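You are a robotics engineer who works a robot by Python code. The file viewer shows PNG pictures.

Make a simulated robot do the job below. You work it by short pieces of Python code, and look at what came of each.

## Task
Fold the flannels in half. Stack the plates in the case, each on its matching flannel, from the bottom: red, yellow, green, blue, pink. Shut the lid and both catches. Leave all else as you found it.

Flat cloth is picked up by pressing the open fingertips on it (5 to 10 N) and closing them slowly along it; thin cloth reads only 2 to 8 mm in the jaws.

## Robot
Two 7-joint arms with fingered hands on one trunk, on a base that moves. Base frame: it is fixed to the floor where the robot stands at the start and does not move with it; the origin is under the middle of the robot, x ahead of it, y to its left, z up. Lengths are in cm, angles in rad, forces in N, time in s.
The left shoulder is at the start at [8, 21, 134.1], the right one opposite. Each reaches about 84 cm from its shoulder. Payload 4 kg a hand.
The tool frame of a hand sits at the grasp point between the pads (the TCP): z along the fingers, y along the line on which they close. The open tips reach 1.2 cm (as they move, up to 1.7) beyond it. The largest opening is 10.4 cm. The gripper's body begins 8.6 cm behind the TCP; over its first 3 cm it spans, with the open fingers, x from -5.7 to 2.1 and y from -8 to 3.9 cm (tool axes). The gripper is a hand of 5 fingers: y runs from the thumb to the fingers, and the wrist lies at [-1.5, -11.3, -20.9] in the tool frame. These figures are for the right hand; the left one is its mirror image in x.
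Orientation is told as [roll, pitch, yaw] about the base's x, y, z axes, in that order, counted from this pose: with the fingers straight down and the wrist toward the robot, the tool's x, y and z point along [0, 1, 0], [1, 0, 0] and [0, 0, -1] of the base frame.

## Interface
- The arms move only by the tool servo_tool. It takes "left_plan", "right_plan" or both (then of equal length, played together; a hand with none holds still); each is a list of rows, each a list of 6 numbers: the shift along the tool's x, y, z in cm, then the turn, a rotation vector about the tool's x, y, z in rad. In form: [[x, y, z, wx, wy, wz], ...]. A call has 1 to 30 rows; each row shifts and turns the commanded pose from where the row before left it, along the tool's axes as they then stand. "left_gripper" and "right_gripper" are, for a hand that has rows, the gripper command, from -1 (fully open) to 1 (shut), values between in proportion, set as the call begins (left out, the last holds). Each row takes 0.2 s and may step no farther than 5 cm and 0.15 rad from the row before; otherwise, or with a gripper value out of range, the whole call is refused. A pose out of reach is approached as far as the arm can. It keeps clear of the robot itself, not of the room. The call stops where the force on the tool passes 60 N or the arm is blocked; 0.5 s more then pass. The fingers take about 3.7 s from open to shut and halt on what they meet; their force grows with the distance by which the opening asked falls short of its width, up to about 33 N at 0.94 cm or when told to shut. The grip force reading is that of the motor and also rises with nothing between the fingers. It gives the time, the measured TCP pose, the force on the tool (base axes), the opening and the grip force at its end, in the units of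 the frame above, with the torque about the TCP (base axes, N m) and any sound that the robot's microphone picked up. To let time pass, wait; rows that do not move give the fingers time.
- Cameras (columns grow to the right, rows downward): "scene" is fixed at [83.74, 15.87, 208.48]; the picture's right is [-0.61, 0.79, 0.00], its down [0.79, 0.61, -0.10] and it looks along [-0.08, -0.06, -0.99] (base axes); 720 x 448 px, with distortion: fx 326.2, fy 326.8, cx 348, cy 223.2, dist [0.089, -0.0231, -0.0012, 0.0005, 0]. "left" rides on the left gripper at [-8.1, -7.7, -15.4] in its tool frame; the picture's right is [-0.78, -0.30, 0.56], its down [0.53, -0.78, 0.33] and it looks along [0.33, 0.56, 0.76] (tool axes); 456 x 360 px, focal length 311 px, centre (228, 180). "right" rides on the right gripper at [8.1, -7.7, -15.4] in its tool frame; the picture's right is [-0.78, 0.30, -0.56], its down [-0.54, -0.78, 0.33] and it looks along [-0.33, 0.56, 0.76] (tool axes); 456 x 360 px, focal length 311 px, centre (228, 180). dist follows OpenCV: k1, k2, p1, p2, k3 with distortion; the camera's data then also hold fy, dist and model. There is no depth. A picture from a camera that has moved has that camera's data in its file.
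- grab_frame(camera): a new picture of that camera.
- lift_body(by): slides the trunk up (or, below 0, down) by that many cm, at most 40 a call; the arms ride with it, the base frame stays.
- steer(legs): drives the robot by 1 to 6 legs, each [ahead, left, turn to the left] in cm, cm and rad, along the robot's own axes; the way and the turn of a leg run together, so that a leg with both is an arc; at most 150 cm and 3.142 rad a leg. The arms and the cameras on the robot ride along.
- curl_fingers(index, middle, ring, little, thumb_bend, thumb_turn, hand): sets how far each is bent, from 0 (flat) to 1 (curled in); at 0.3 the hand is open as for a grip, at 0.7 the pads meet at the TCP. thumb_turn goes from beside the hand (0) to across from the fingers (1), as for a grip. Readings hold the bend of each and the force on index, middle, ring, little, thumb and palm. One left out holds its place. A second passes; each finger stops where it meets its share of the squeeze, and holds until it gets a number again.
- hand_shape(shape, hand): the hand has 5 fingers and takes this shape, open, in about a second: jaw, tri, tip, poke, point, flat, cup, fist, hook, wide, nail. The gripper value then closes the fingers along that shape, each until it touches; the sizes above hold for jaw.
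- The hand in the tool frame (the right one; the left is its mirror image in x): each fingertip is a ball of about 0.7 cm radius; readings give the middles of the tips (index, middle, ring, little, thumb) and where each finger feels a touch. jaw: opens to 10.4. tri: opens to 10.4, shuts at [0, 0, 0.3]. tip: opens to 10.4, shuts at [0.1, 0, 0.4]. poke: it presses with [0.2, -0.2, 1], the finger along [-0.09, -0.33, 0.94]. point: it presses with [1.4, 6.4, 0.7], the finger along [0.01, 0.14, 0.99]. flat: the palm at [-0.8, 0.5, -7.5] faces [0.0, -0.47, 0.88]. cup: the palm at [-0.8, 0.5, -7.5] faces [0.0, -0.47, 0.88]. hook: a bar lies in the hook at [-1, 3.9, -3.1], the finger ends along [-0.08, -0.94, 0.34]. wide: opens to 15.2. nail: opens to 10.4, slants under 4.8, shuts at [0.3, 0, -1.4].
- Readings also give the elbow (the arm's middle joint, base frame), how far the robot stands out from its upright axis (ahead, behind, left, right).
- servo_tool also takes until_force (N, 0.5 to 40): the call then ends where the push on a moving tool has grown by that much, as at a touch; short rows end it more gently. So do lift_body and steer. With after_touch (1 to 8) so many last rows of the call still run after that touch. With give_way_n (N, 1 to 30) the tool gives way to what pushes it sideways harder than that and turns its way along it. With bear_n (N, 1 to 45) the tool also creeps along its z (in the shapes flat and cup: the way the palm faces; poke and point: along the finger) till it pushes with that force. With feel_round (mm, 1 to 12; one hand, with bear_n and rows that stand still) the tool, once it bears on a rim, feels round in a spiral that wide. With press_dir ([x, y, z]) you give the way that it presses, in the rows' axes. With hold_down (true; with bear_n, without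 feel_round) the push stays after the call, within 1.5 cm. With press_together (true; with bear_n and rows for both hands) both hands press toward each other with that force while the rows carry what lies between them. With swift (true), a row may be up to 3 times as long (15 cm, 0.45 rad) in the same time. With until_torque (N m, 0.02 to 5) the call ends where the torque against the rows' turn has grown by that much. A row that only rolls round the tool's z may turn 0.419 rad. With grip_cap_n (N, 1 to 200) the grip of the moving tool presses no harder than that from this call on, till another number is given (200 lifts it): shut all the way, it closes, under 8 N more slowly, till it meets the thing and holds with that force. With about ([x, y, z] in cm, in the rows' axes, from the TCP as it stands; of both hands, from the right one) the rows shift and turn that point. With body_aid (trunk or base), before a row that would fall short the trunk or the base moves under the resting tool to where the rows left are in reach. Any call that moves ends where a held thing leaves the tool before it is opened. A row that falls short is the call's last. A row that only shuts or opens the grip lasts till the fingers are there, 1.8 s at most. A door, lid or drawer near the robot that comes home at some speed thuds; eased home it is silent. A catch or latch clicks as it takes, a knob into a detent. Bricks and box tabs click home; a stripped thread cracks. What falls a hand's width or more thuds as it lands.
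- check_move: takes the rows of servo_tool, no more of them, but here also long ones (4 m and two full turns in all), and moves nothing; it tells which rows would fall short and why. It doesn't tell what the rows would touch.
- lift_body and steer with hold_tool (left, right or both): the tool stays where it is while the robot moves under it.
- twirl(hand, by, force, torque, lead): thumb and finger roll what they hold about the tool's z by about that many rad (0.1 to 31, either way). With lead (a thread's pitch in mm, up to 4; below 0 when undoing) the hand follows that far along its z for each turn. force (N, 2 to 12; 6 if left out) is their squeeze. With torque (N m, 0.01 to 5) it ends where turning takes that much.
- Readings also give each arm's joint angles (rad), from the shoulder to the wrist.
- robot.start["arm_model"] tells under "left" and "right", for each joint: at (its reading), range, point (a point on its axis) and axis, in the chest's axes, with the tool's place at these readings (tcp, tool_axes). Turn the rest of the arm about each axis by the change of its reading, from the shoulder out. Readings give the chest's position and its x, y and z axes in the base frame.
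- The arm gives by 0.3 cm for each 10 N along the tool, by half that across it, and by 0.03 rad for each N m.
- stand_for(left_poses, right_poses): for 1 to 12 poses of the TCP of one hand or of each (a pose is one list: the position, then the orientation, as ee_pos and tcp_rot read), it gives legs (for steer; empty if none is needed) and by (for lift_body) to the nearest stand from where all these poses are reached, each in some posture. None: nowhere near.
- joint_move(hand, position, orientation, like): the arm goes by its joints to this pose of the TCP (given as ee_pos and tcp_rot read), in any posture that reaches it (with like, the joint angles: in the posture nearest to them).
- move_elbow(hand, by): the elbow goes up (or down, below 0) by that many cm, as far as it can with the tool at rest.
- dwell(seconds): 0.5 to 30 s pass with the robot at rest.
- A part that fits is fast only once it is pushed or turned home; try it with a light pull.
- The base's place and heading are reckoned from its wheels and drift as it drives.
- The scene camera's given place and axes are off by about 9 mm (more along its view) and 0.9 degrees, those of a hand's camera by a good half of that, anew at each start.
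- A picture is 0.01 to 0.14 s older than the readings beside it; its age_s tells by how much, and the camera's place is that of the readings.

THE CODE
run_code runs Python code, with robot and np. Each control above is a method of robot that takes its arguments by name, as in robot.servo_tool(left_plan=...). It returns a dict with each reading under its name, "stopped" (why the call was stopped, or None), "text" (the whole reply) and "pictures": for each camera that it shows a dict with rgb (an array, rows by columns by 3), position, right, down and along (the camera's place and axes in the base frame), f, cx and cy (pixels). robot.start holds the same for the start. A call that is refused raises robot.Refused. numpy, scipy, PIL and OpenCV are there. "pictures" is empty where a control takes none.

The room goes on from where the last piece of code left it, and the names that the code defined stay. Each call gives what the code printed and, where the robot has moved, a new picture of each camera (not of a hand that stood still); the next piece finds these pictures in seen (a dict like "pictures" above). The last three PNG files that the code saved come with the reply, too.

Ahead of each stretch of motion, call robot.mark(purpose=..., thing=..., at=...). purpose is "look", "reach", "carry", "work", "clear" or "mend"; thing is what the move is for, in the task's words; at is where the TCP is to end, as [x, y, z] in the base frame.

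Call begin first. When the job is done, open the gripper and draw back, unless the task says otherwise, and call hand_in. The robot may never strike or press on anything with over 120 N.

Request:
begin()

```text
The code runs in /workdir/runs/start0.
time: 0.0
left_ee_pos: [56.96, 16.11, 123.42]
left_tcp_rot: [0.002, 0.002, 0.0]
left_wrist_force: [0.0, 0.0, 0.0]
left_ft_torque: [0.0, 0.0, 0.0]
left_finger_gap: 10.37
left_finger_force: 0.0
left_shape: jaw
left_bend: [0.3, 0.3, 0.3, 0.3, 0.3, 0.97]
left_finger forces: [0.0, 0.0, 0.0, 0.0, 0.0, 0.0]
left_fingertips: [[-0.64, 5.83, 0.33], [1.08, 5.89, 0.39], [2.77, 6.02, 0.05], [4.37, 5.77, -1.95], [-0.04, -5.86, 0.17]]
left_joint angles: [-0.705, 1.323, 0.89, 1.606, -0.874, -1.705, -0.545]
left_elbow: [28.9, 1.2, 125.5]
right_ee_pos: [51.47, -29.67, 125.53]
right_tcp_rot: [0.0, 0.002, 0.0]
right_wrist_force: [0.0, 0.0, 0.0]
right_ft_torque: [0.0, 0.0, 0.0]
right_finger_gap: 10.37
right_finger_force: 0.1
right_shape: jaw
right_bend: [0.3, 0.3, 0.3, 0.3, 0.3, 0.97]
right_finger forces: [0.0, 0.0, 0.1, 0.0, 0.1, 0.0]
right_fingertips: [[0.62, 5.86, 0.29], [-1.08, 5.95, 0.45], [-2.81, 5.88, 0.02], [-4.39, 5.73, -1.88], [0.07, -5.91, 0.15]]
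right_joint angles: [1.005, 1.398, -0.908, 1.744, 1.11, -1.696, 0.492]
right_elbow: [22.4, -46.6, 127.7]
trunk travel left (down, up): [-71.6, 12.4]
robot x, y, heading: [0.33, 0.04, -0.001]
stands out: [65.0, 27.0, 30.0, 54.0]
chest position: [0.38, -0.17, 134.06]
chest axes: [[1.0, 0.0, -0.0028], [0.0, 1.0, 0.0013], [0.0028, -0.0013, 1.0]]
at 0 s; pictures: scene, right, left
```

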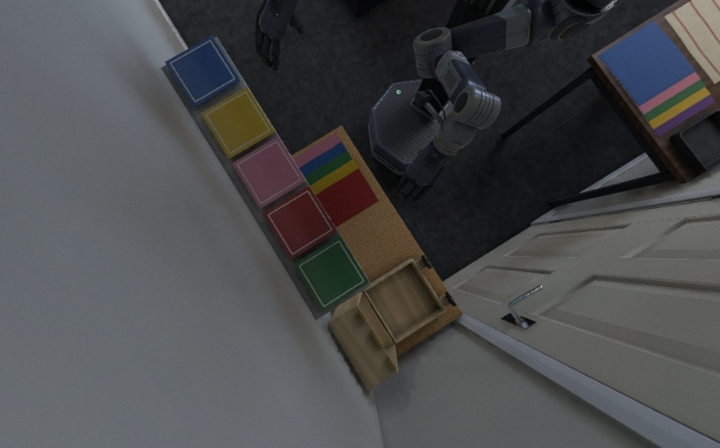

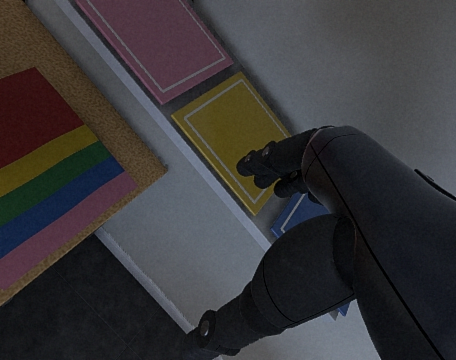

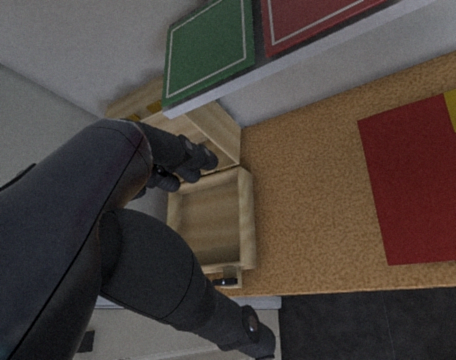

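```python
import numpy as np, cv2, os, json
from PIL import Image
print(os.getcwd(), os.listdir('.'))
print(robot.start.keys())
for k,v in robot.start['pictures'].items():
    print(k, {a:(b if a!='rgb' else b.shape) for a,b in v.items()})
print(robot.start['arm_model'])
print([m for m in dir(robot) if not m.startswith('_')])
P0=robot.start['pictures']
def up(img, box, s, gain=1.0, gamma=1.0):
    x0,y0,x1,y1=box
    c=img[y0:y1,x0:x1].astype(np.float32)/255
    c=np.clip((c*gain)**gamma,0,1)
    c=cv2.resize(c,None,fx=s,fy=s,interpolation=cv2.INTER_CUBIC)
    return (np.clip(c,0,1)*255).astype(np.uint8)
Image.fromarray(up(P0['scene']['rgb'],(140,10,500,410),3,1.6,0.8)).save('a.png')
Image.fromarray(up(P0['left']['rgb'],(0,0,456,360),2.5,1.3,0.8)).save('b.png')
Image.fromarray(up(P0['right']['rgb'],(0,0,456,360),2.5,1.8,0.8)).save('c.png')
```

```text
/workdir/runs/start0 ['now.json', '.link', '.new', '.mark', '.shown', 'printed.txt', 'pics']
dict_keys(['stopped', 'text', 'time', 'left_ee_pos', 'left_tcp_rot', 'left_wrist_force', 'left_ft_torque', 'left_finger_gap', 'left_finger_force', 'left_shape', 'left_bend', 'left_finger forces', 'left_fingertips', 'left_joint angles', 'left_elbow', 'right_ee_pos', 'right_tcp_rot', 'right_wrist_force', 'right_ft_torque', 'right_finger_gap', 'right_finger_force', 'right_shape', 'right_bend', 'right_finger forces', 'right_fingertips', 'right_joint angles', 'right_elbow', 'trunk travel left (down, up)', 'robot x, y, heading', 'stands out', 'chest position', 'chest axes', 'pictures', 'arm_model'])
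scene {'position': array([ 83.74,  15.87, 208.48]), 'right': array([-0.6139,  0.7894,  0.    ]), 'down': array([ 0.7854,  0.6108, -0.1003]), 'along': array([-0.0792, -0.0616, -0.995 ]), 'f': 326.2, 'cx': 348.0, 'cy': 223.2, 'fy': 326.8, 'dist': array([ 0.089 , -0.0231, -0.0012,  0.0005,  0.    ]), 'model': 'radial', 'age_s': 0.095, 'rgb': (448, 720, 3)}
right {'position': array([ 43.79, -21.56, 140.93]), 'right': array([ 0.2966, -0.7759,  0.5568]), 'down': array([-0.777 , -0.535 , -0.3316]), 'along': array([ 0.5553, -0.3342, -0.7616]), 'f': 311.1, 'cx': 228.0, 'cy': 180.0, 'age_s': 0.088, 'rgb': (360, 456, 3)}
left {'position': array([ 49.15,   8.04, 138.81]), 'right': array([-0.297 , -0.7754, -0.5572]), 'down': array([-0.7769,  0.5355, -0.3312]), 'along': array([ 0.5552,  0.3345, -0.7614]), 'f': 311.1, 'cx': 228.0, 'cy': 180.0, 'age_s': 0.077, 'rgb': (360, 456, 3)}
{'left': {'at': [-0.70599, 1.32261, 0.88994, 1.60553, -0.87371, -1.70519, -0.54384], 'range': [[-1.8675, 1.8675], [-1.15192, 2.16421], [-2.56563, 2.56563], [0.03491, 2.56563], [-2.86234, 2.86234], [-2.00713, 2.00713], [-3.00197, 3.00197]], 'point': [[7.6, 21.18, 7.0], [7.62, 21.17, 0.0], [14.27, 15.51, -2.18], [28.53, 1.31, -8.5], [32.72, 7.46, -2.11], [44.84, 17.93, 10.52], [49.07, 17.93, 4.95]], 'axis': [[-0.0028, 0.0013, 1.0], [-0.6487, -0.761, -0.0009], [-0.7384, 0.6292, 0.2428], [-0.2652, -0.6019, 0.7532], [-0.5941, -0.5133, -0.6194], [0.412, -0.8554, 0.3138], [-0.6051, 0.0007, 0.7962]], 'slides': [False, False, False, False, False, False, False], 'tcp': [56.27, 16.42, -10.35], 'tool_axes': [[-0.0001, 1.0, -0.0009], [1.0, 0.0001, 0.0041], [0.0041, -0.0009, -1.0]]}, 'right': {'at': [1.00601, 1.39801, -0.90827, 1.74271, 1.11073, -1.69611, 0.49253], 'range': [[-1.8675, 1.8675], [-1.15192, 2.16421], [-2.56563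, 2.56563], [0.03491, 2.56563], [-2.86234, 2.86234], [-2.00713, 2.00713], [-3.00197, 3.00197]], 'point': [[7.6, -20.82, 7.06], [7.62, -20.83, 0.06], [12.37, -28.32, -1.47], [22.01, -46.47, -6.24], [26.68, -40.42, -0.09], [39.33, -30.81, 12.71], [43.56, -30.82, 7.14]], 'axis': [[0.0028, -0.0013, -1.0], [-0.8447, -0.5353, -0.0017], [0.5278, -0.8323, -0.1694], [-0.4492, -0.4428, 0.776], [0.62, 0.4709, 0.6276], [0.377, -0.8803, 0.2882], [0.6052, -0.0014, -0.7961]], 'slides': [False, False, False, False, False, False, False], 'tcp': [50.76, -29.35, -8.16], 'tool_axes': [[-0.0006, 1.0, -0.0023], [1.0, 0.0007, 0.0043], [0.0043, -0.0023, -1.0]]}}
['Refused', 'start']
at 0 s; pictures: a.png, b.png, c.png
```

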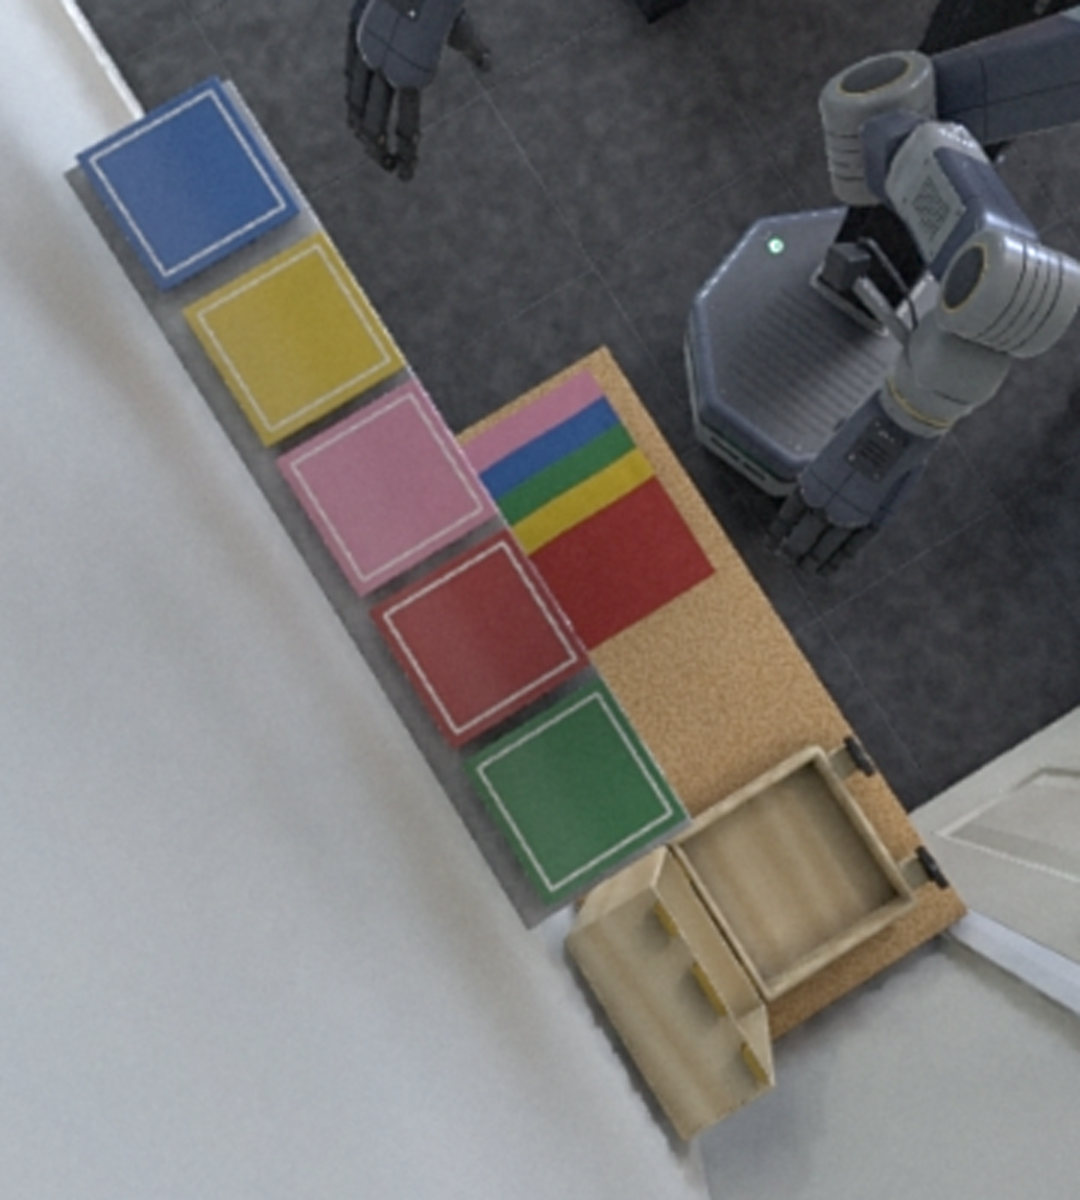

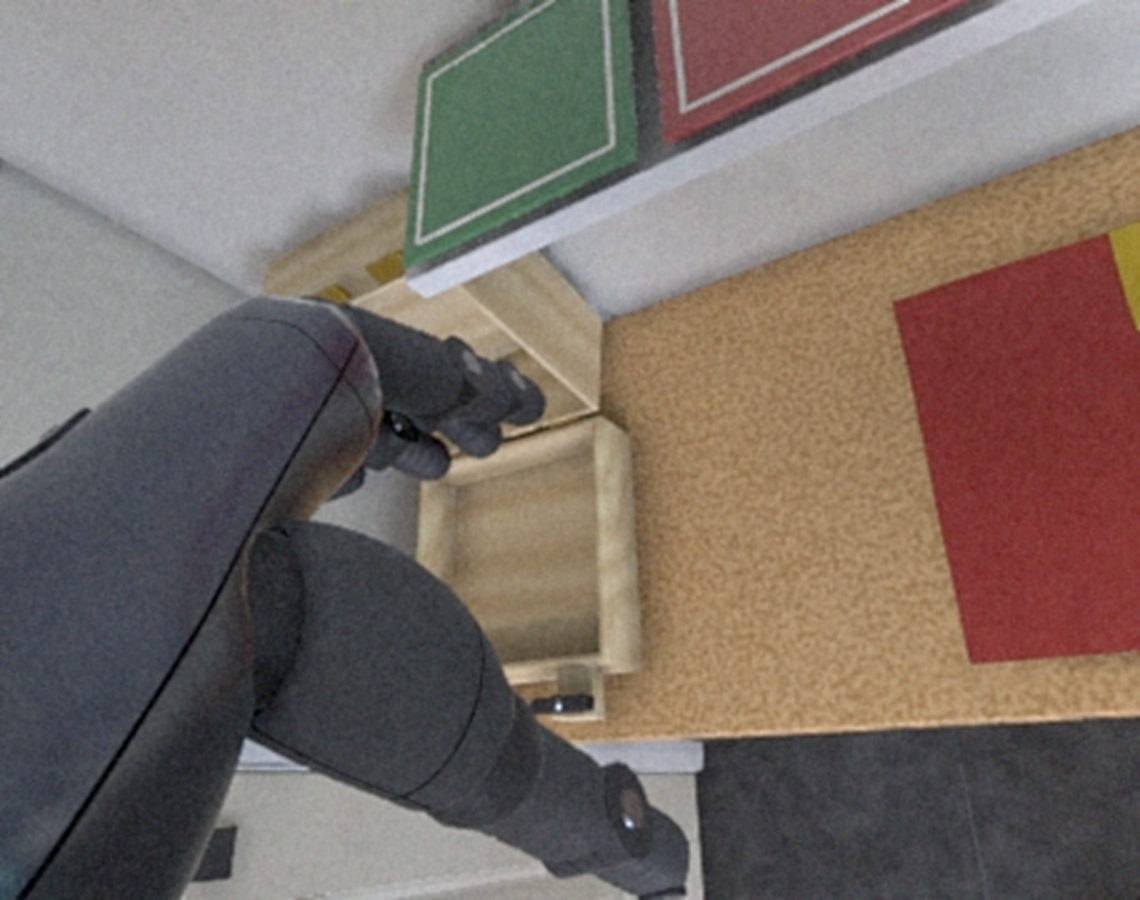

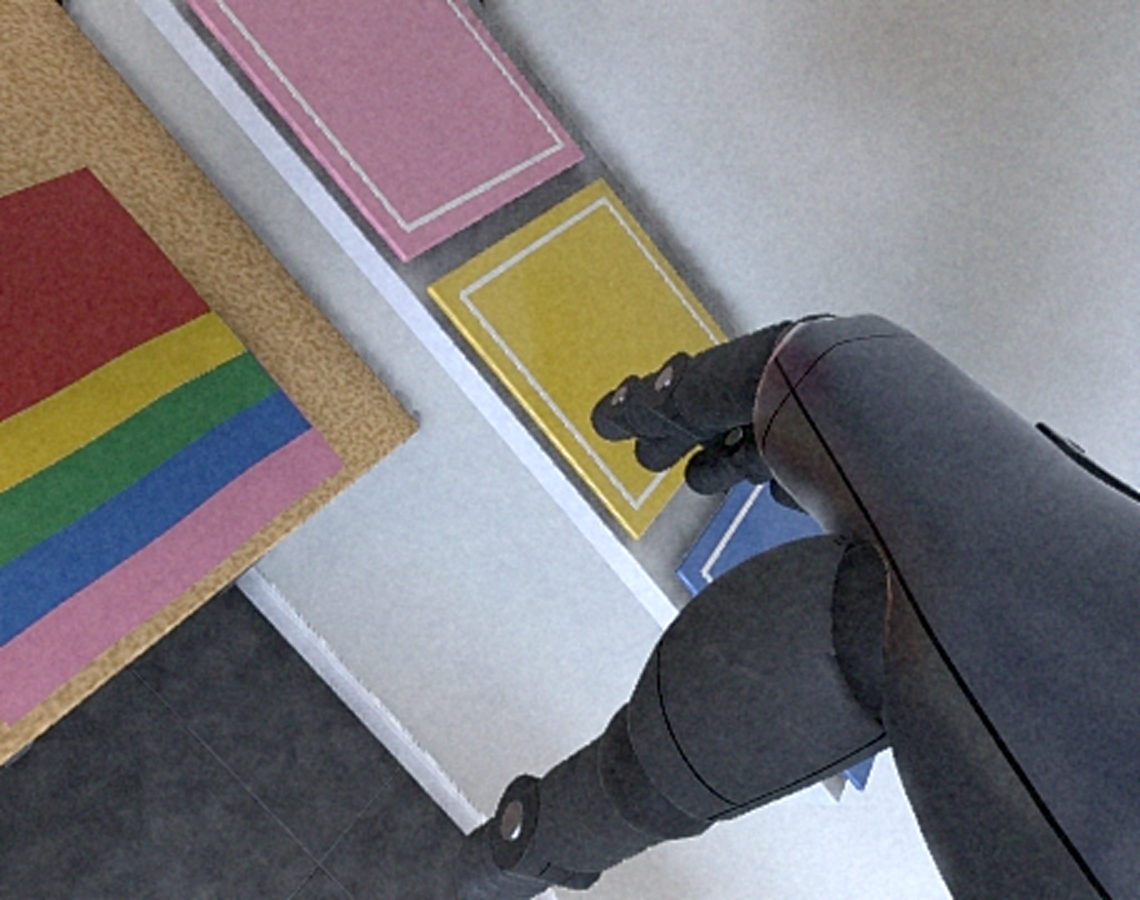

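```python
from scipy.spatial.transform import Rotation as Rot
from scipy.optimize import least_squares
def camK(c): return np.array([[c['f'],0,c['cx']],[0,c.get('fy',c['f']),c['cy']],[0,0,1.]])
def camR(c):
    R=np.array([c['right'],c['down'],c['along']],float).T
    U,_,V=np.linalg.svd(R); return U@V
def ray(c,u,v):
    d=np.array(c.get('dist',np.zeros(5)),float)
    p=cv2.undistortPoints(np.array([[[u,v]]],float),camK(c),d)[0,0]
    r=camR(c)@np.array([p[0],p[1],1.]); return r/np.linalg.norm(r)
def onz(c,u,v,z):
    r=ray(c,u,v); o=np.array(c['position']); return o+r*(z-o[2])/r[2]
def proj(c,P):
    P=np.atleast_2d(np.array(P,float)); X=(P-np.array(c['position']))@camR(c)
    x=X[:,0]/X[:,2]; y=X[:,1]/X[:,2]
    k1,k2,p1,p2,k3=np.array(c.get('dist',np.zeros(5)),float)
    r2=x*x+y*y; g=1+k1*r2+k2*r2**2+k3*r2**3
    xd=x*g+2*p1*x*y+p2*(r2+2*x*x); yd=y*g+p1*(r2+2*y*y)+2*p2*x*y
    out=np.stack([c['f']*xd+c['cx'],c.get('fy',c['f'])*yd+c['cy']],1)
    out[X[:,2]<=0]=-1e4
    return out
def tri(obs):
    A=np.zeros((3,3));b=np.zeros(3)
    for c,u,v in obs:
        r=ray(c,u,v);M=np.eye(3)-np.outer(r,r);A+=M;b+=M@np.array(c['position'])
    P=np.linalg.solve(A,b)
    return P,[np.round(proj(c,P)[0]-[u,v],1) for c,u,v in obs]
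S,L,Rr=P0['scene'],P0['left'],P0['right']
def s_(x,y): return (S,140+(x+.5)/3-.5,10+(y+.5)/3-.5)
def l_(x,y): return (L,(x+.5)/2.5-.5,(y+.5)/2.5-.5)
def r_(x,y): return (Rr,(x+.5)/2.5-.5,(y+.5)/2.5-.5)
np.set_printoptions(precision=2,suppress=True,linewidth=160)
T={'red fl near-left':[s_(715,572),l_(971,663)],
'red fl far-left':[l_(893,301),r_(88,167)],
'red fl far-right':[l_(1108,234),r_(211,311)],
'pink fl near right':[s_(590,367),r_(8,724)],
'pink plate line near right':[s_(411,391),r_(408,230)],
'pink plate line far right':[s_(291,459),r_(563,146)],
'yellow line near left':[s_(391,361),r_(463,293)],
'yellow line far left':[s_(270,431),r_(604,198)],
'yellow line near right':[s_(319,243),r_(637,508)],
'green line near left':[s_(673,817),l_(418,243)],
'green line near right':[s_(597,692),l_(613,146)],
'green line far left':[s_(551,891),l_(429,78)],
'red line near left':[s_(577,659),l_(684,110)],
'case rim near right':[s_(817,746),l_(610,668)],
'case rim far right':[s_(672,845),l_(600,416)],
'lid corner':[s_(688,1140),l_(265,268)],
}
for k,o in T.items(): print(k,*tri(o))
```

```text
red fl near-left [58.98 11.99 80.4 ] [array([0.6, 0.2]), array([ 1.1, -1. ])]
red fl far-left [89.11  1.83 73.81] [array([1.5, 2.5]), array([ 1.9, -2.2])]
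red fl far-right [ 83.08 -13.21  74.47] [array([1.5, 2.5]), array([ 1.7, -2. ])]
pink fl near right [ 46.87 -19.35  77.89] [array([-0.9,  0.1]), array([-2.9,  0.8])]
pink plate line near right [ 69.5  -22.29 112.7 ] [array([0., 0.]), array([0.1, 0. ])]
pink plate line far right [ 82.15 -27.01 112.54] [array([0.8, 0.5]), array([1.7, 0.4])]
yellow line near left [ 68.36 -25.83 112.68] [array([-0.2, -0.1]), array([-0.5, -0.1])]
yellow line far left [ 81.25 -30.57 112.27] [array([0.6, 0.4]), array([1.3, 0.4])]
yellow line near right [ 63.53 -38.34 113.16] [array([0.6, 0.6]), array([1.7, 0.6])]
green line near left [ 86.78  23.93 112.96] [array([-0.4, -0.1]), array([-0.5,  0.6])]
green line near right [ 81.77  11.07 113.24] [array([0.5, 0.3]), array([ 1., -1.])]
green line far left [ 99.27  19.15 113.23] [array([0.3, 0.1]), array([ 0.3, -0.4])]
red line near left [ 80.45   7.47 113.21] [array([0.3, 0.2]), array([ 0.6, -0.6])]
case rim near right [69.38 35.6  83.85] [array([0.5, 0. ]), array([ 0.5, -0.8])]
case rim far right [90.51 28.35 83.89] [array([-0.5, -0.1]), array([-0.5,  0.6])]
lid corner [110.8   44.94 105.31] [array([0.4, 0.1]), array([ 0.3, -0.4])]
at 0 s; pictures: none, as the robot has not moved
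```

```python
def grab(cam,n=6):
    fr=[]
    for i in range(n):
        r=robot.grab_frame(camera=cam); c=r['pictures'][cam]; fr.append(c['rgb'].astype(np.float32))
    c=dict(c); c['sd']=float(np.std(fr,axis=0).mean()); c['rgb']=np.clip(np.mean(fr,0),0,255)
    return c
import time
t=time.time()
S=grab('scene',10);L=grab('left',10);Rr=grab('right',10)
print(S['sd'], L['sd'], Rr['sd'], time.time()-t)
S0,L0,R0=S,L,Rr
Image.fromarray(up(S['rgb'],(320,240,480,400),7,1.8,0.8)).save('a.png')
Image.fromarray(up(L['rgb'],(90,60,290,320),4.5,1.3,0.8)).save('b.png')
Image.fromarray(up(S['rgb'],(0,0,720,448),2,1.8,0.7)).save('c.png')
```

```text
0.8337863683700562 3.049811601638794 3.841174840927124 7.779476642608643
at 0 s; pictures: a.png, b.png, c.png
```

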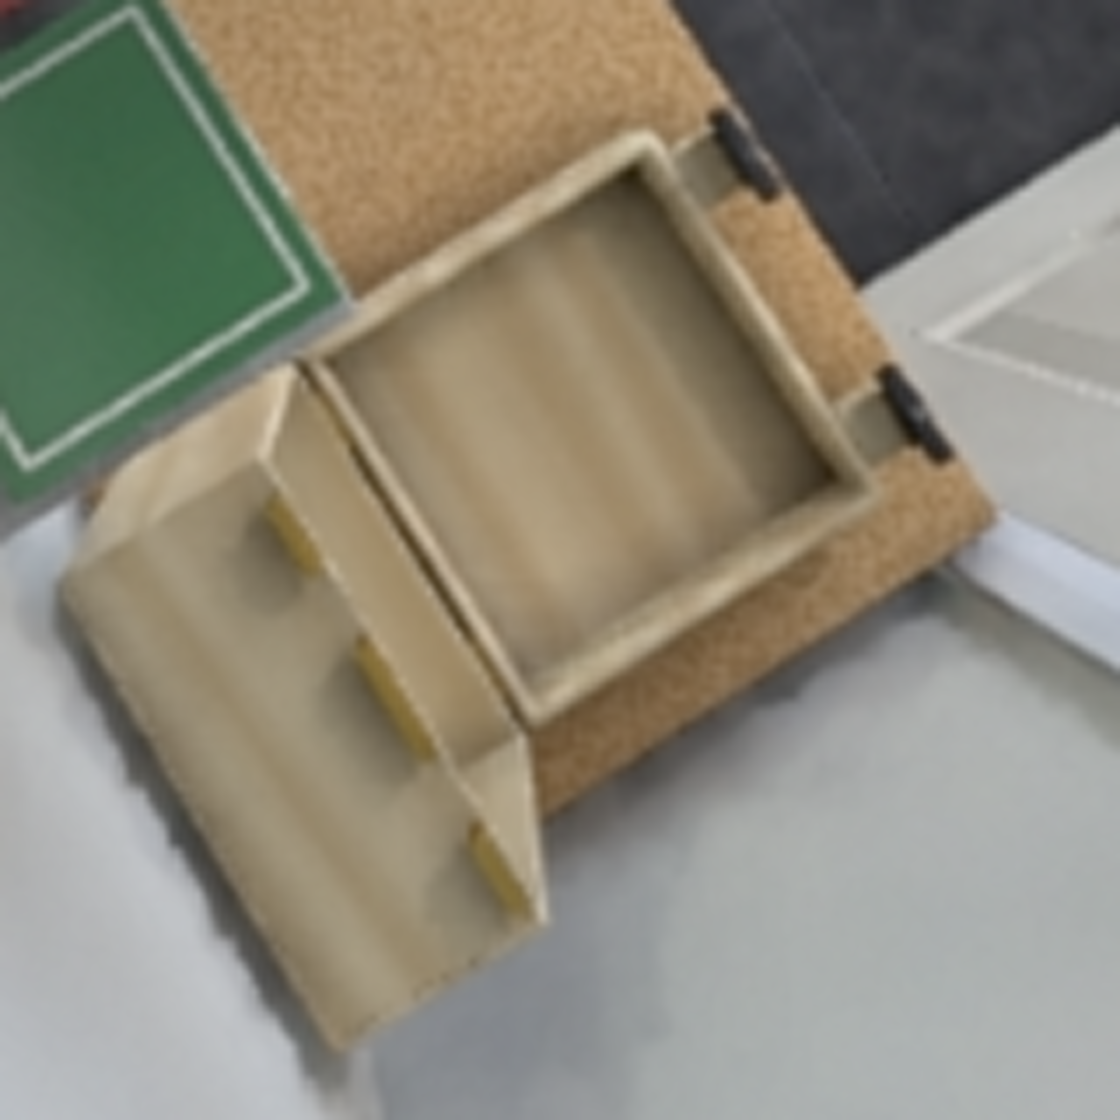

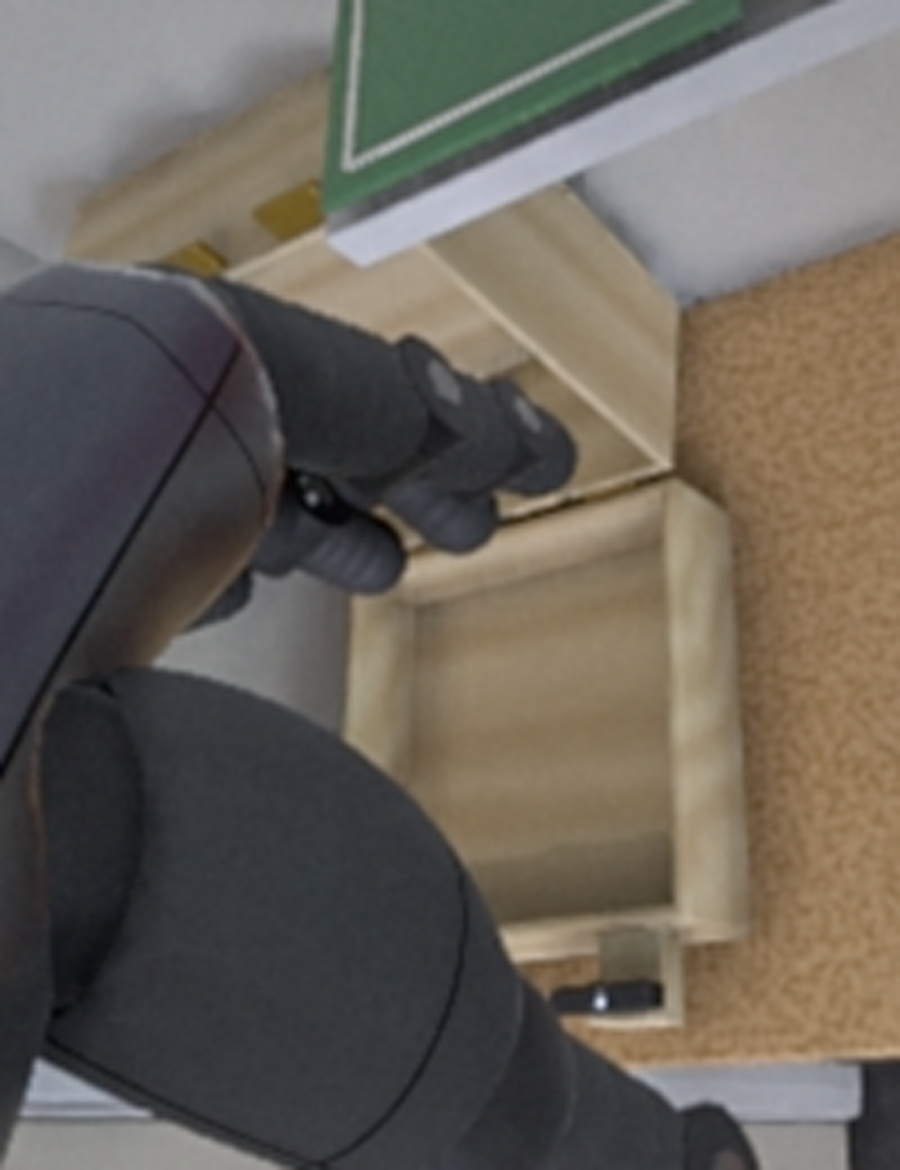

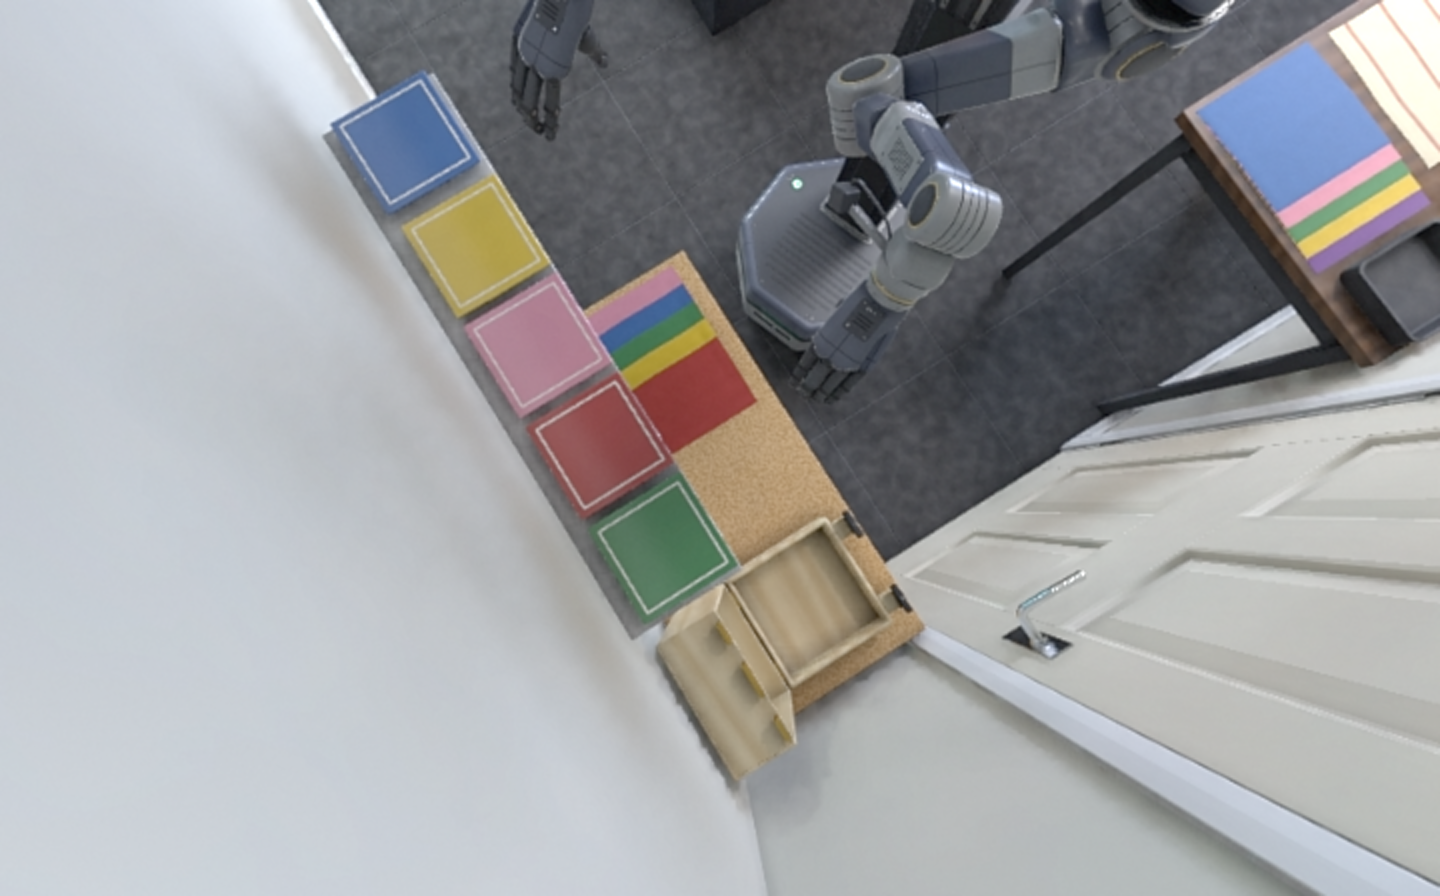

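```python
Image.fromarray(up(S['rgb'],(150,20,390,320),4,1.8,0.8)).save('a.png')
Image.fromarray(up(L['rgb'],(0,0,456,360),3,1.3,0.8)).save('b.png')
Image.fromarray(up(Rr['rgb'],(0,0,456,360),3,1.8,0.8)).save('c.png')
```

```text
at 0 s; pictures: a.png, b.png, c.png
```

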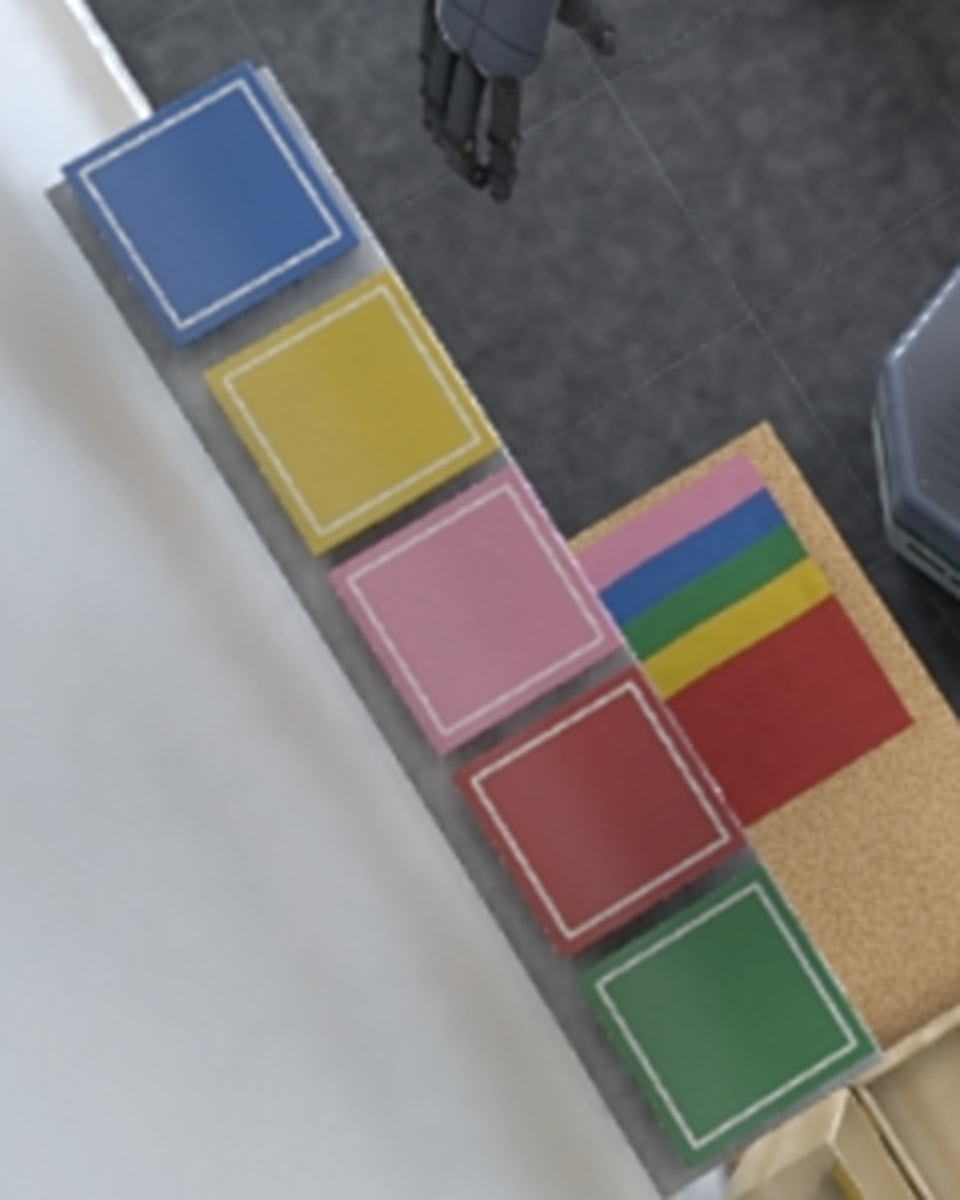

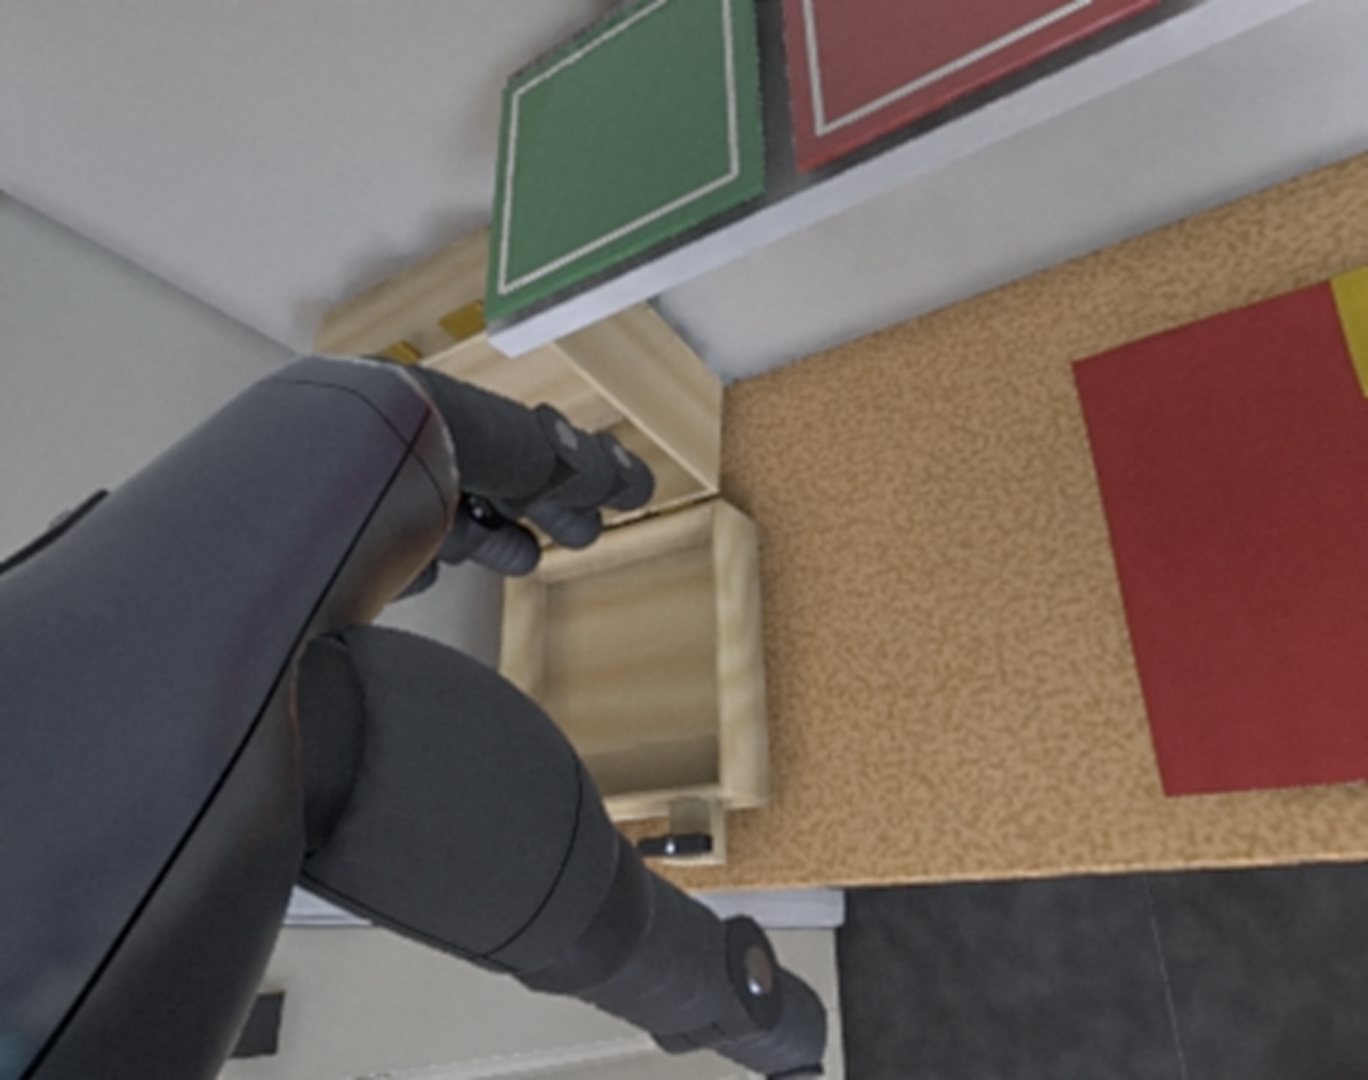

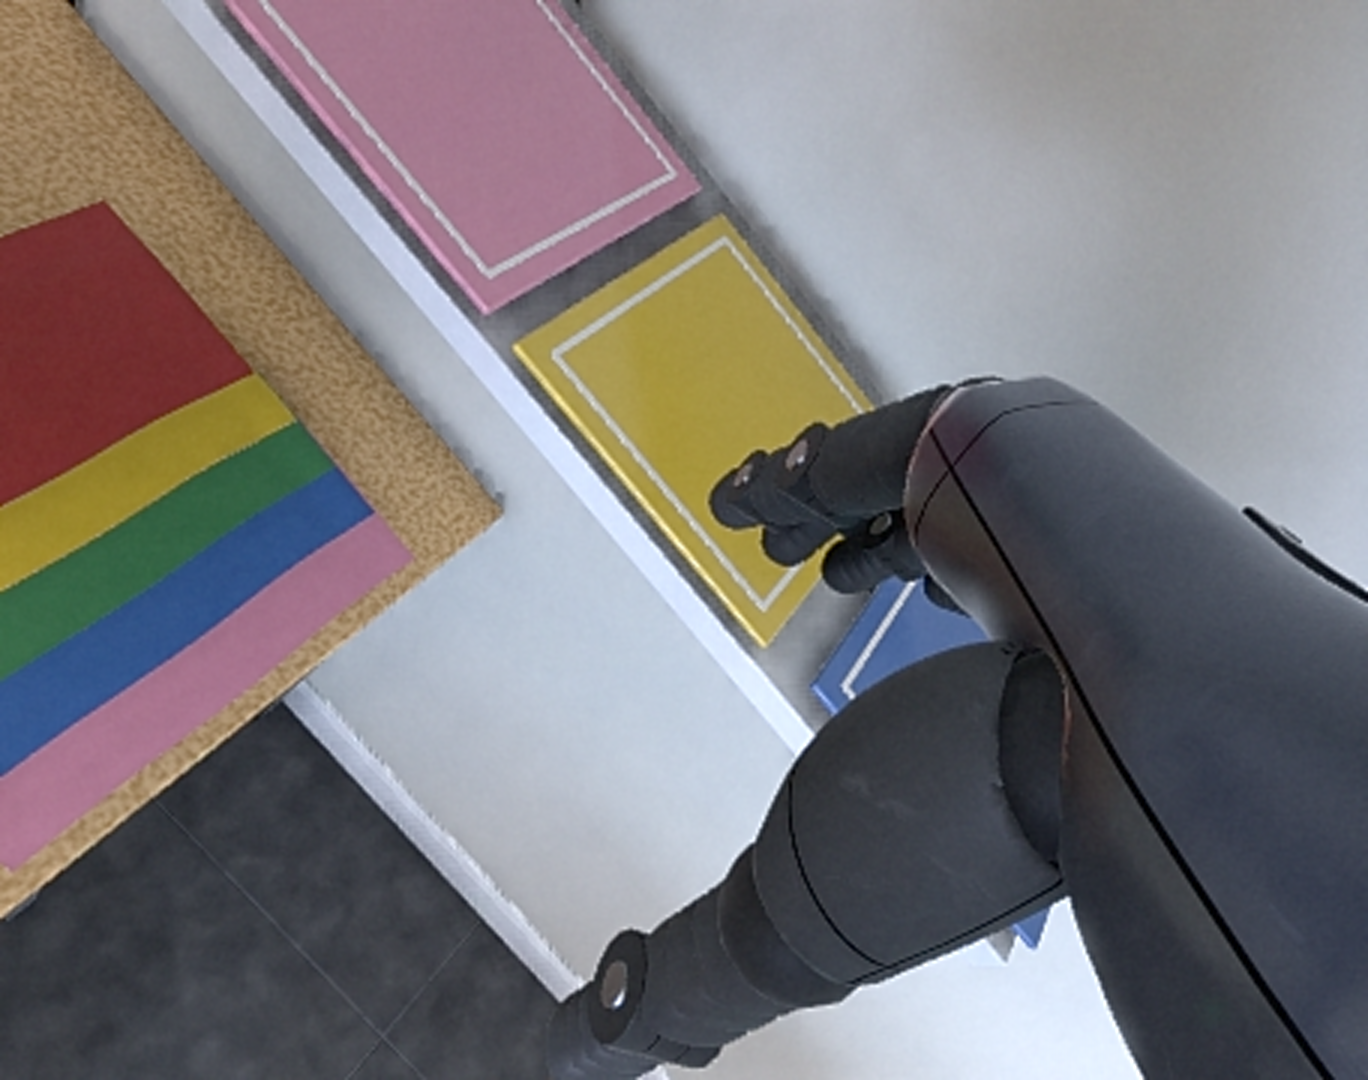

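```python
def px(o,s): return lambda x,y:(o[0]+(x+.5)/s-.5,o[1]+(y+.5)/s-.5)
s4=px((150,20),4); p3=px((0,0),3); s7=px((320,240),7); l45=px((90,60),4.5)
B0=np.array([[0,1,0],[1,0,0],[0,0,-1.]]).T
def Rof(rpy): return Rot.from_euler('xyz',rpy).as_matrix()@B0
def rpyof(R): return Rot.from_matrix(R@B0.T).as_euler('xyz')
CAL={'scene':np.zeros(6),'left':np.zeros(6),'right':np.zeros(6)}
def fix(c,name,cal=None):
    e=(CAL[name] if cal is None else cal); R=camR(c); d=dict(c)
    d['position']=np.array(c['position'])+R@e[:3]; R2=R@Rot.from_rotvec(e[3:]).as_matrix()
    d['right'],d['down'],d['along']=R2[:,0],R2[:,1],R2[:,2]; return d
cams={'S':(S0,'scene'),'L':(L0,'left'),'R':(R0,'right')}
OB={ # name: (group,[(cam,u,v)])
'b_nr':('pl',[('S',*s4(241,80))]),'b_fr':('pl',[('S',*s4(80,176))]),'b_fl':('pl',[('S',*s4(180,327))]),'b_nl':('pl',[('S',*s4(340,235)),('R',*p3(845,687))]),
'y_nr':('pl',[('S',*s4(384,287)),('R',*p3(763,609))]),'y_fr':('pl',[('S',*s4(224,382))]),'y_fl':('pl',[('S',*s4(322,535)),('R',*p3(726,239))]),'y_nl':('pl',[('S',*s4(481,439)),('R',*p3(555,356))]),
'p_nr':('pl',[('S',*s4(510,486)),('R',*p3(490,275))]),'p_fr':('pl',[('S',*s4(349,580)),('R',*p3(674,175))]),'p_fl':('pl',[('S',*s4(445,736))]),'p_nl':('pl',[('S',*s4(604,638))]),
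'r_nr':('pl',[('S',*s4(634,683))]),'r_fr':('pl',[('S',*s4(473,782))]),'r_fl':('pl',[('S',*s4(571,938))]),'r_nl':('pl',[('S',*s4(729,838)),('L',*p3(821,134))]),
'g_nr':('pl',[('S',*s4(755,885)),('L',*p3(736,175))]),'g_fr':('pl',[('S',*s4(597,987))]),'g_fl':('pl',[('S',*s4(697,1146)),('L',*p3(515,93))]),'g_nl':('pl',[('S',*s4(856,1043)),('L',*p3(503,291))]),
'fr_nl':('tb',[('S',*s4(914,721)),('L',*p3(1165,796))]),
'fr_fl':('tb',[('L',*p3(1073,362)),('R',*p3(104,201))]),
'fr_fr':(None,[('L',*p3(1331,281)),('R',*p3(253,373))]),
'fp_nr':('tb',[('S',*s4(745,452)),('R',*p3(10,868))]),
'lidc':(None,[('S',*s7(340,1052)),('L',*p3(318,322))]),
}
names=list(OB)
def init():
    X=[]
    for n in names:
        g,o=OB[n]
        if len(o)>1: X.append(tri([(cams[c][0],u,v) for c,u,v in o])[0])
        else: X.append(onz(cams[o[0][0]][0],o[0][1],o[0][2],113))
    return np.array(X)
def res(p):
    cal={'scene':p[:6],'left':p[6:12],'right':p[12:18]}; zs={'pl':p[18],'tb':p[19]}; side=p[20]; X=p[21:].reshape(-1,3)
    C={k:fix(c,n,cal[n]) for k,(c,n) in cams.items()}; r=[]
    for n,P in zip(names,X):
        g,o=OB[n]
        for c,u,v in o: r+=list((proj(C[c],P)[0]-[u,v])/0.35)
        if g: r.append((P[2]-zs[g])/(0.03 if g=='pl' else 0.15))
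    D=dict(zip(names,X))
    for k in 'byprg':
        q=[D[k+'_'+a] for a in('nr','fr','fl','nl')]
        for i in range(4): r.append((np.linalg.norm(q[i]-q[(i+1)%4])-side)/0.03)
        r.append((np.linalg.norm(q[0]-q[2])-side*2**.5)/0.03)
    r+=list(p[:3]/[.5,.5,.9])+list(p[3:6]/0.01)+list(p[6:9]/.3)+list(p[9:12]/.006)+list(p[12:15]/.3)+list(p[15:18]/.006)
    return np.array(r)
sol=least_squares(res,np.r_[np.zeros(18),113,77,13.6,init().ravel()])
p=sol.x; print(sol.cost,p[:18].reshape(3,6)*[1,1,1,57,57,57],p[18:21])
print('sd',np.sqrt(np.diag(np.linalg.inv(sol.jac.T@sol.jac)))[18:21])
CAL={'scene':p[:6],'left':p[6:12],'right':p[12:18]}
D=dict(zip(names,p[21:].reshape(-1,3)))
for k in 'byprg':
    q=np.array([D[k+'_'+a] for a in('nr','fr','fl','nl')]); d=(q[1]-q[0])+(q[2]-q[3]); e=(q[3]-q[0])+(q[2]-q[1])
    print(k,q.mean(0),np.degrees(np.arctan2(d[1],d[0])),np.degrees(np.arctan2(e[1],e[0]))-90)
for n in names[20:]: print(n,D[n])
Sf,Lf,Rf=fix(S0,'scene'),fix(L0,'left'),fix(R0,'right')
a=onz(Sf,*s4(765,421),p[19]); b=onz(Sf,*s7(997,517),p[19]); c=onz(Rf,*p3(503,514),p[19])
print('table',a,b,c,np.degrees(np.arctan2(*(b-a)[1::-1]))-90,np.degrees(np.arctan2(*(c-a)[1::-1])))
```

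```text
24.16065136168051 [[-0.65 -0.1  -0.12 -0.56  0.18 -0.41]
 [ 0.05  0.1   0.08 -0.44  0.67 -0.15]
 [-0.09 -0.07 -0.18  0.21  0.17  0.11]] [111.63  75.24  13.74]
sd [0.37 0.9  0.13]
b [ 68.04 -52.78 111.63] -18.860096374652816 -18.842755381251393
y [ 73.57 -34.76 111.63] -19.40191449319503 -19.419427734537265
p [ 79.56 -18.01 111.63] -19.74736161152911 -19.766889082097038
r [ 85.5   -1.27 111.63] -19.431668057646245 -19.45430636250707
g [ 91.56  15.36 111.63] -19.548551655998033 -19.60949554463579
fr_nl [58.95 12.12 75.24]
fr_fl [87.75  1.53 75.27]
fr_fr [ 81.99 -13.18  75.96]
fp_nr [ 47.58 -19.37  75.2 ]
lidc [112.45  46.22 102.93]
table [ 43.73 -19.67  75.24] [74.42 65.66 75.24] [ 83.92 -34.27  75.24] -19.778074035724728 -19.96665407887837
at 0 s; pictures: none, as the robot has not moved
```

```python
TH=np.radians(-19.7)
W=Rot.from_euler('z',TH).as_matrix()   # table axes (u into wall, v left) -> base
def b2t(P): return np.array(P,float)@W
def t2b(P): return np.array(P,float)@W.T
def ortho(c,z,ur,vr,s=10,gain=1.5,grid=5,gam=0.8):
    us=np.arange(ur[1],ur[0],-1/s); vs=np.arange(vr[1],vr[0],-1/s)
    V,U=np.meshgrid(vs,us); P=t2b(np.stack([U.ravel(),V.ravel(),np.full(U.size,z)],1))
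    q=proj(c,P).astype(np.float32).reshape(*U.shape,2)
    im=cv2.remap(np.array(c['rgb'],np.float32),q[...,0],q[...,1],cv2.INTER_CUBIC)
    im=(np.clip(im/255*gain,0,1)**gam*255).astype(np.uint8).copy()
    if grid:
        ov=im.copy()
        for u in np.arange(np.ceil(ur[0]/grid)*grid,ur[1],grid):
            y=int(round((ur[1]-u)*s)); cv2.line(ov,(0,y),(im.shape[1],y),(255,255,255),1); cv2.putText(im,'%g'%u,(2,y-2),0,0.45,(0,255,255),1);cv2.putText(ov,'%g'%u,(2,y-2),0,0.45,(0,255,255),1)
        for v in np.arange(np.ceil(vr[0]/grid)*grid,vr[1],grid):
            x=int(round((vr[1]-v)*s)); cv2.line(ov,(x,0),(x,im.shape[0]),(255,255,255),1); cv2.putText(im,'%g'%v,(x+2,12),0,0.45,(0,255,255),1);cv2.putText(ov,'%g'%v,(x+2,12),0,0.45,(0,255,255),1)
        im=cv2.addWeighted(im,0.7,ov,0.3,0)
    return im
def save(im,n): Image.fromarray(im).save(n)
save(ortho(Sf,75.2,(40,100),(-10,95),12),'a.png')
save(ortho(Sf,111.6,(65,100),(-40,60),13),'b.png')
save(np.vstack([ortho(Lf,111.6,(65,95),(-35,60),13),ortho(Rf,111.6,(65,95),(-35,60),13)]),'c.png')
for k in 'byprg': print(k,b2t(np.mean([D[k+'_'+a] for a in('nr','fr','fl','nl')],0)))
for n in names[20:]: print(n,b2t(D[n]))
print('table',b2t(a),b2t(b),b2t(c))
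def tt(n,o):
    P,e=tri(o); print(n,b2t(P),e)
tt('shelf nl top',[(Sf,*s7(355,303)),(Lf,*l45(328,238))])
tt('case rim near right outer',[(Sf,*s7(648,128)),(Lf,*l45(680,925))])
tt('case rim far right outer',[(Sf,*s7(303,360)),(Lf,*l45(675,480))])
tt('catch1 centre',[(Sf,*s7(750,152)),(Lf,*l45(602,995))])
tt('catch1 right end',[(Sf,*s7(720,113)),(Lf,*l45(660,990))])
tt('catch1 left end',[(Sf,*s7(773,192)),(Lf,*l45(552,997))])
tt('lid rim front right',[(Sf,*s7(263,458)),(Lf,*l45(400,228))])
tt('mid tab',[(Sf,*s7(412,755)),(Lf,*l45(252,212))])
print('robot',b2t([0,0,0]),b2t(robot.start['left_ee_pos']),b2t(robot.start['right_ee_pos']))
```

```text
b [ 81.85 -26.75 111.63]
y [ 80.98  -7.92 111.63]
p [ 80.97   9.86 111.63]
r [ 80.92  27.62 111.63]
g [ 81.02  45.32 111.63]
fr_nl [51.41 31.28 75.24]
fr_fl [82.1  31.02 75.27]
fr_fr [81.63 15.23 75.96]
fp_nr [51.32 -2.2  75.2 ]
lidc [ 90.29  81.42 102.93]
table [47.8  -3.78 75.24] [47.93 86.9  75.24] [90.56 -3.98 75.24]
shelf nl top [ 72.72  53.95 110.52] [array([0.2, 0. ]), array([ 0.2, -0.2])]
case rim near right outer [53.43 57.82 81.82] [array([0.6, 0. ]), array([ 0.6, -0.9])]
case rim far right outer [76.58 58.27 80.41] [array([-0.5, -0.2]), array([-0.5,  0.6])]
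catch1 centre [50.12 61.35 83.51] [array([-0.6,  0. ]), array([-0.5,  0.9])]
catch1 right end [50.19 58.84 82.6 ] [array([-0.7, -0. ]), array([-0.7,  1.1])]
catch1 left end [50.26 63.76 83.96] [array([-0.3,  0. ]), array([-0.3,  0.5])]
lid rim front right [ 79.93  58.44 102.29] [array([-0.1, -0. ]), array([-0.1,  0.1])]
mid tab [ 83.02  70.32 102.72] [array([-9.4, -3.5]), array([-10.1,  10. ])]
robot [0. 0. 0.] [ 48.2   34.37 123.42] [ 58.46 -10.58 125.53]
at 0 s; pictures: a.png, b.png, c.png
```

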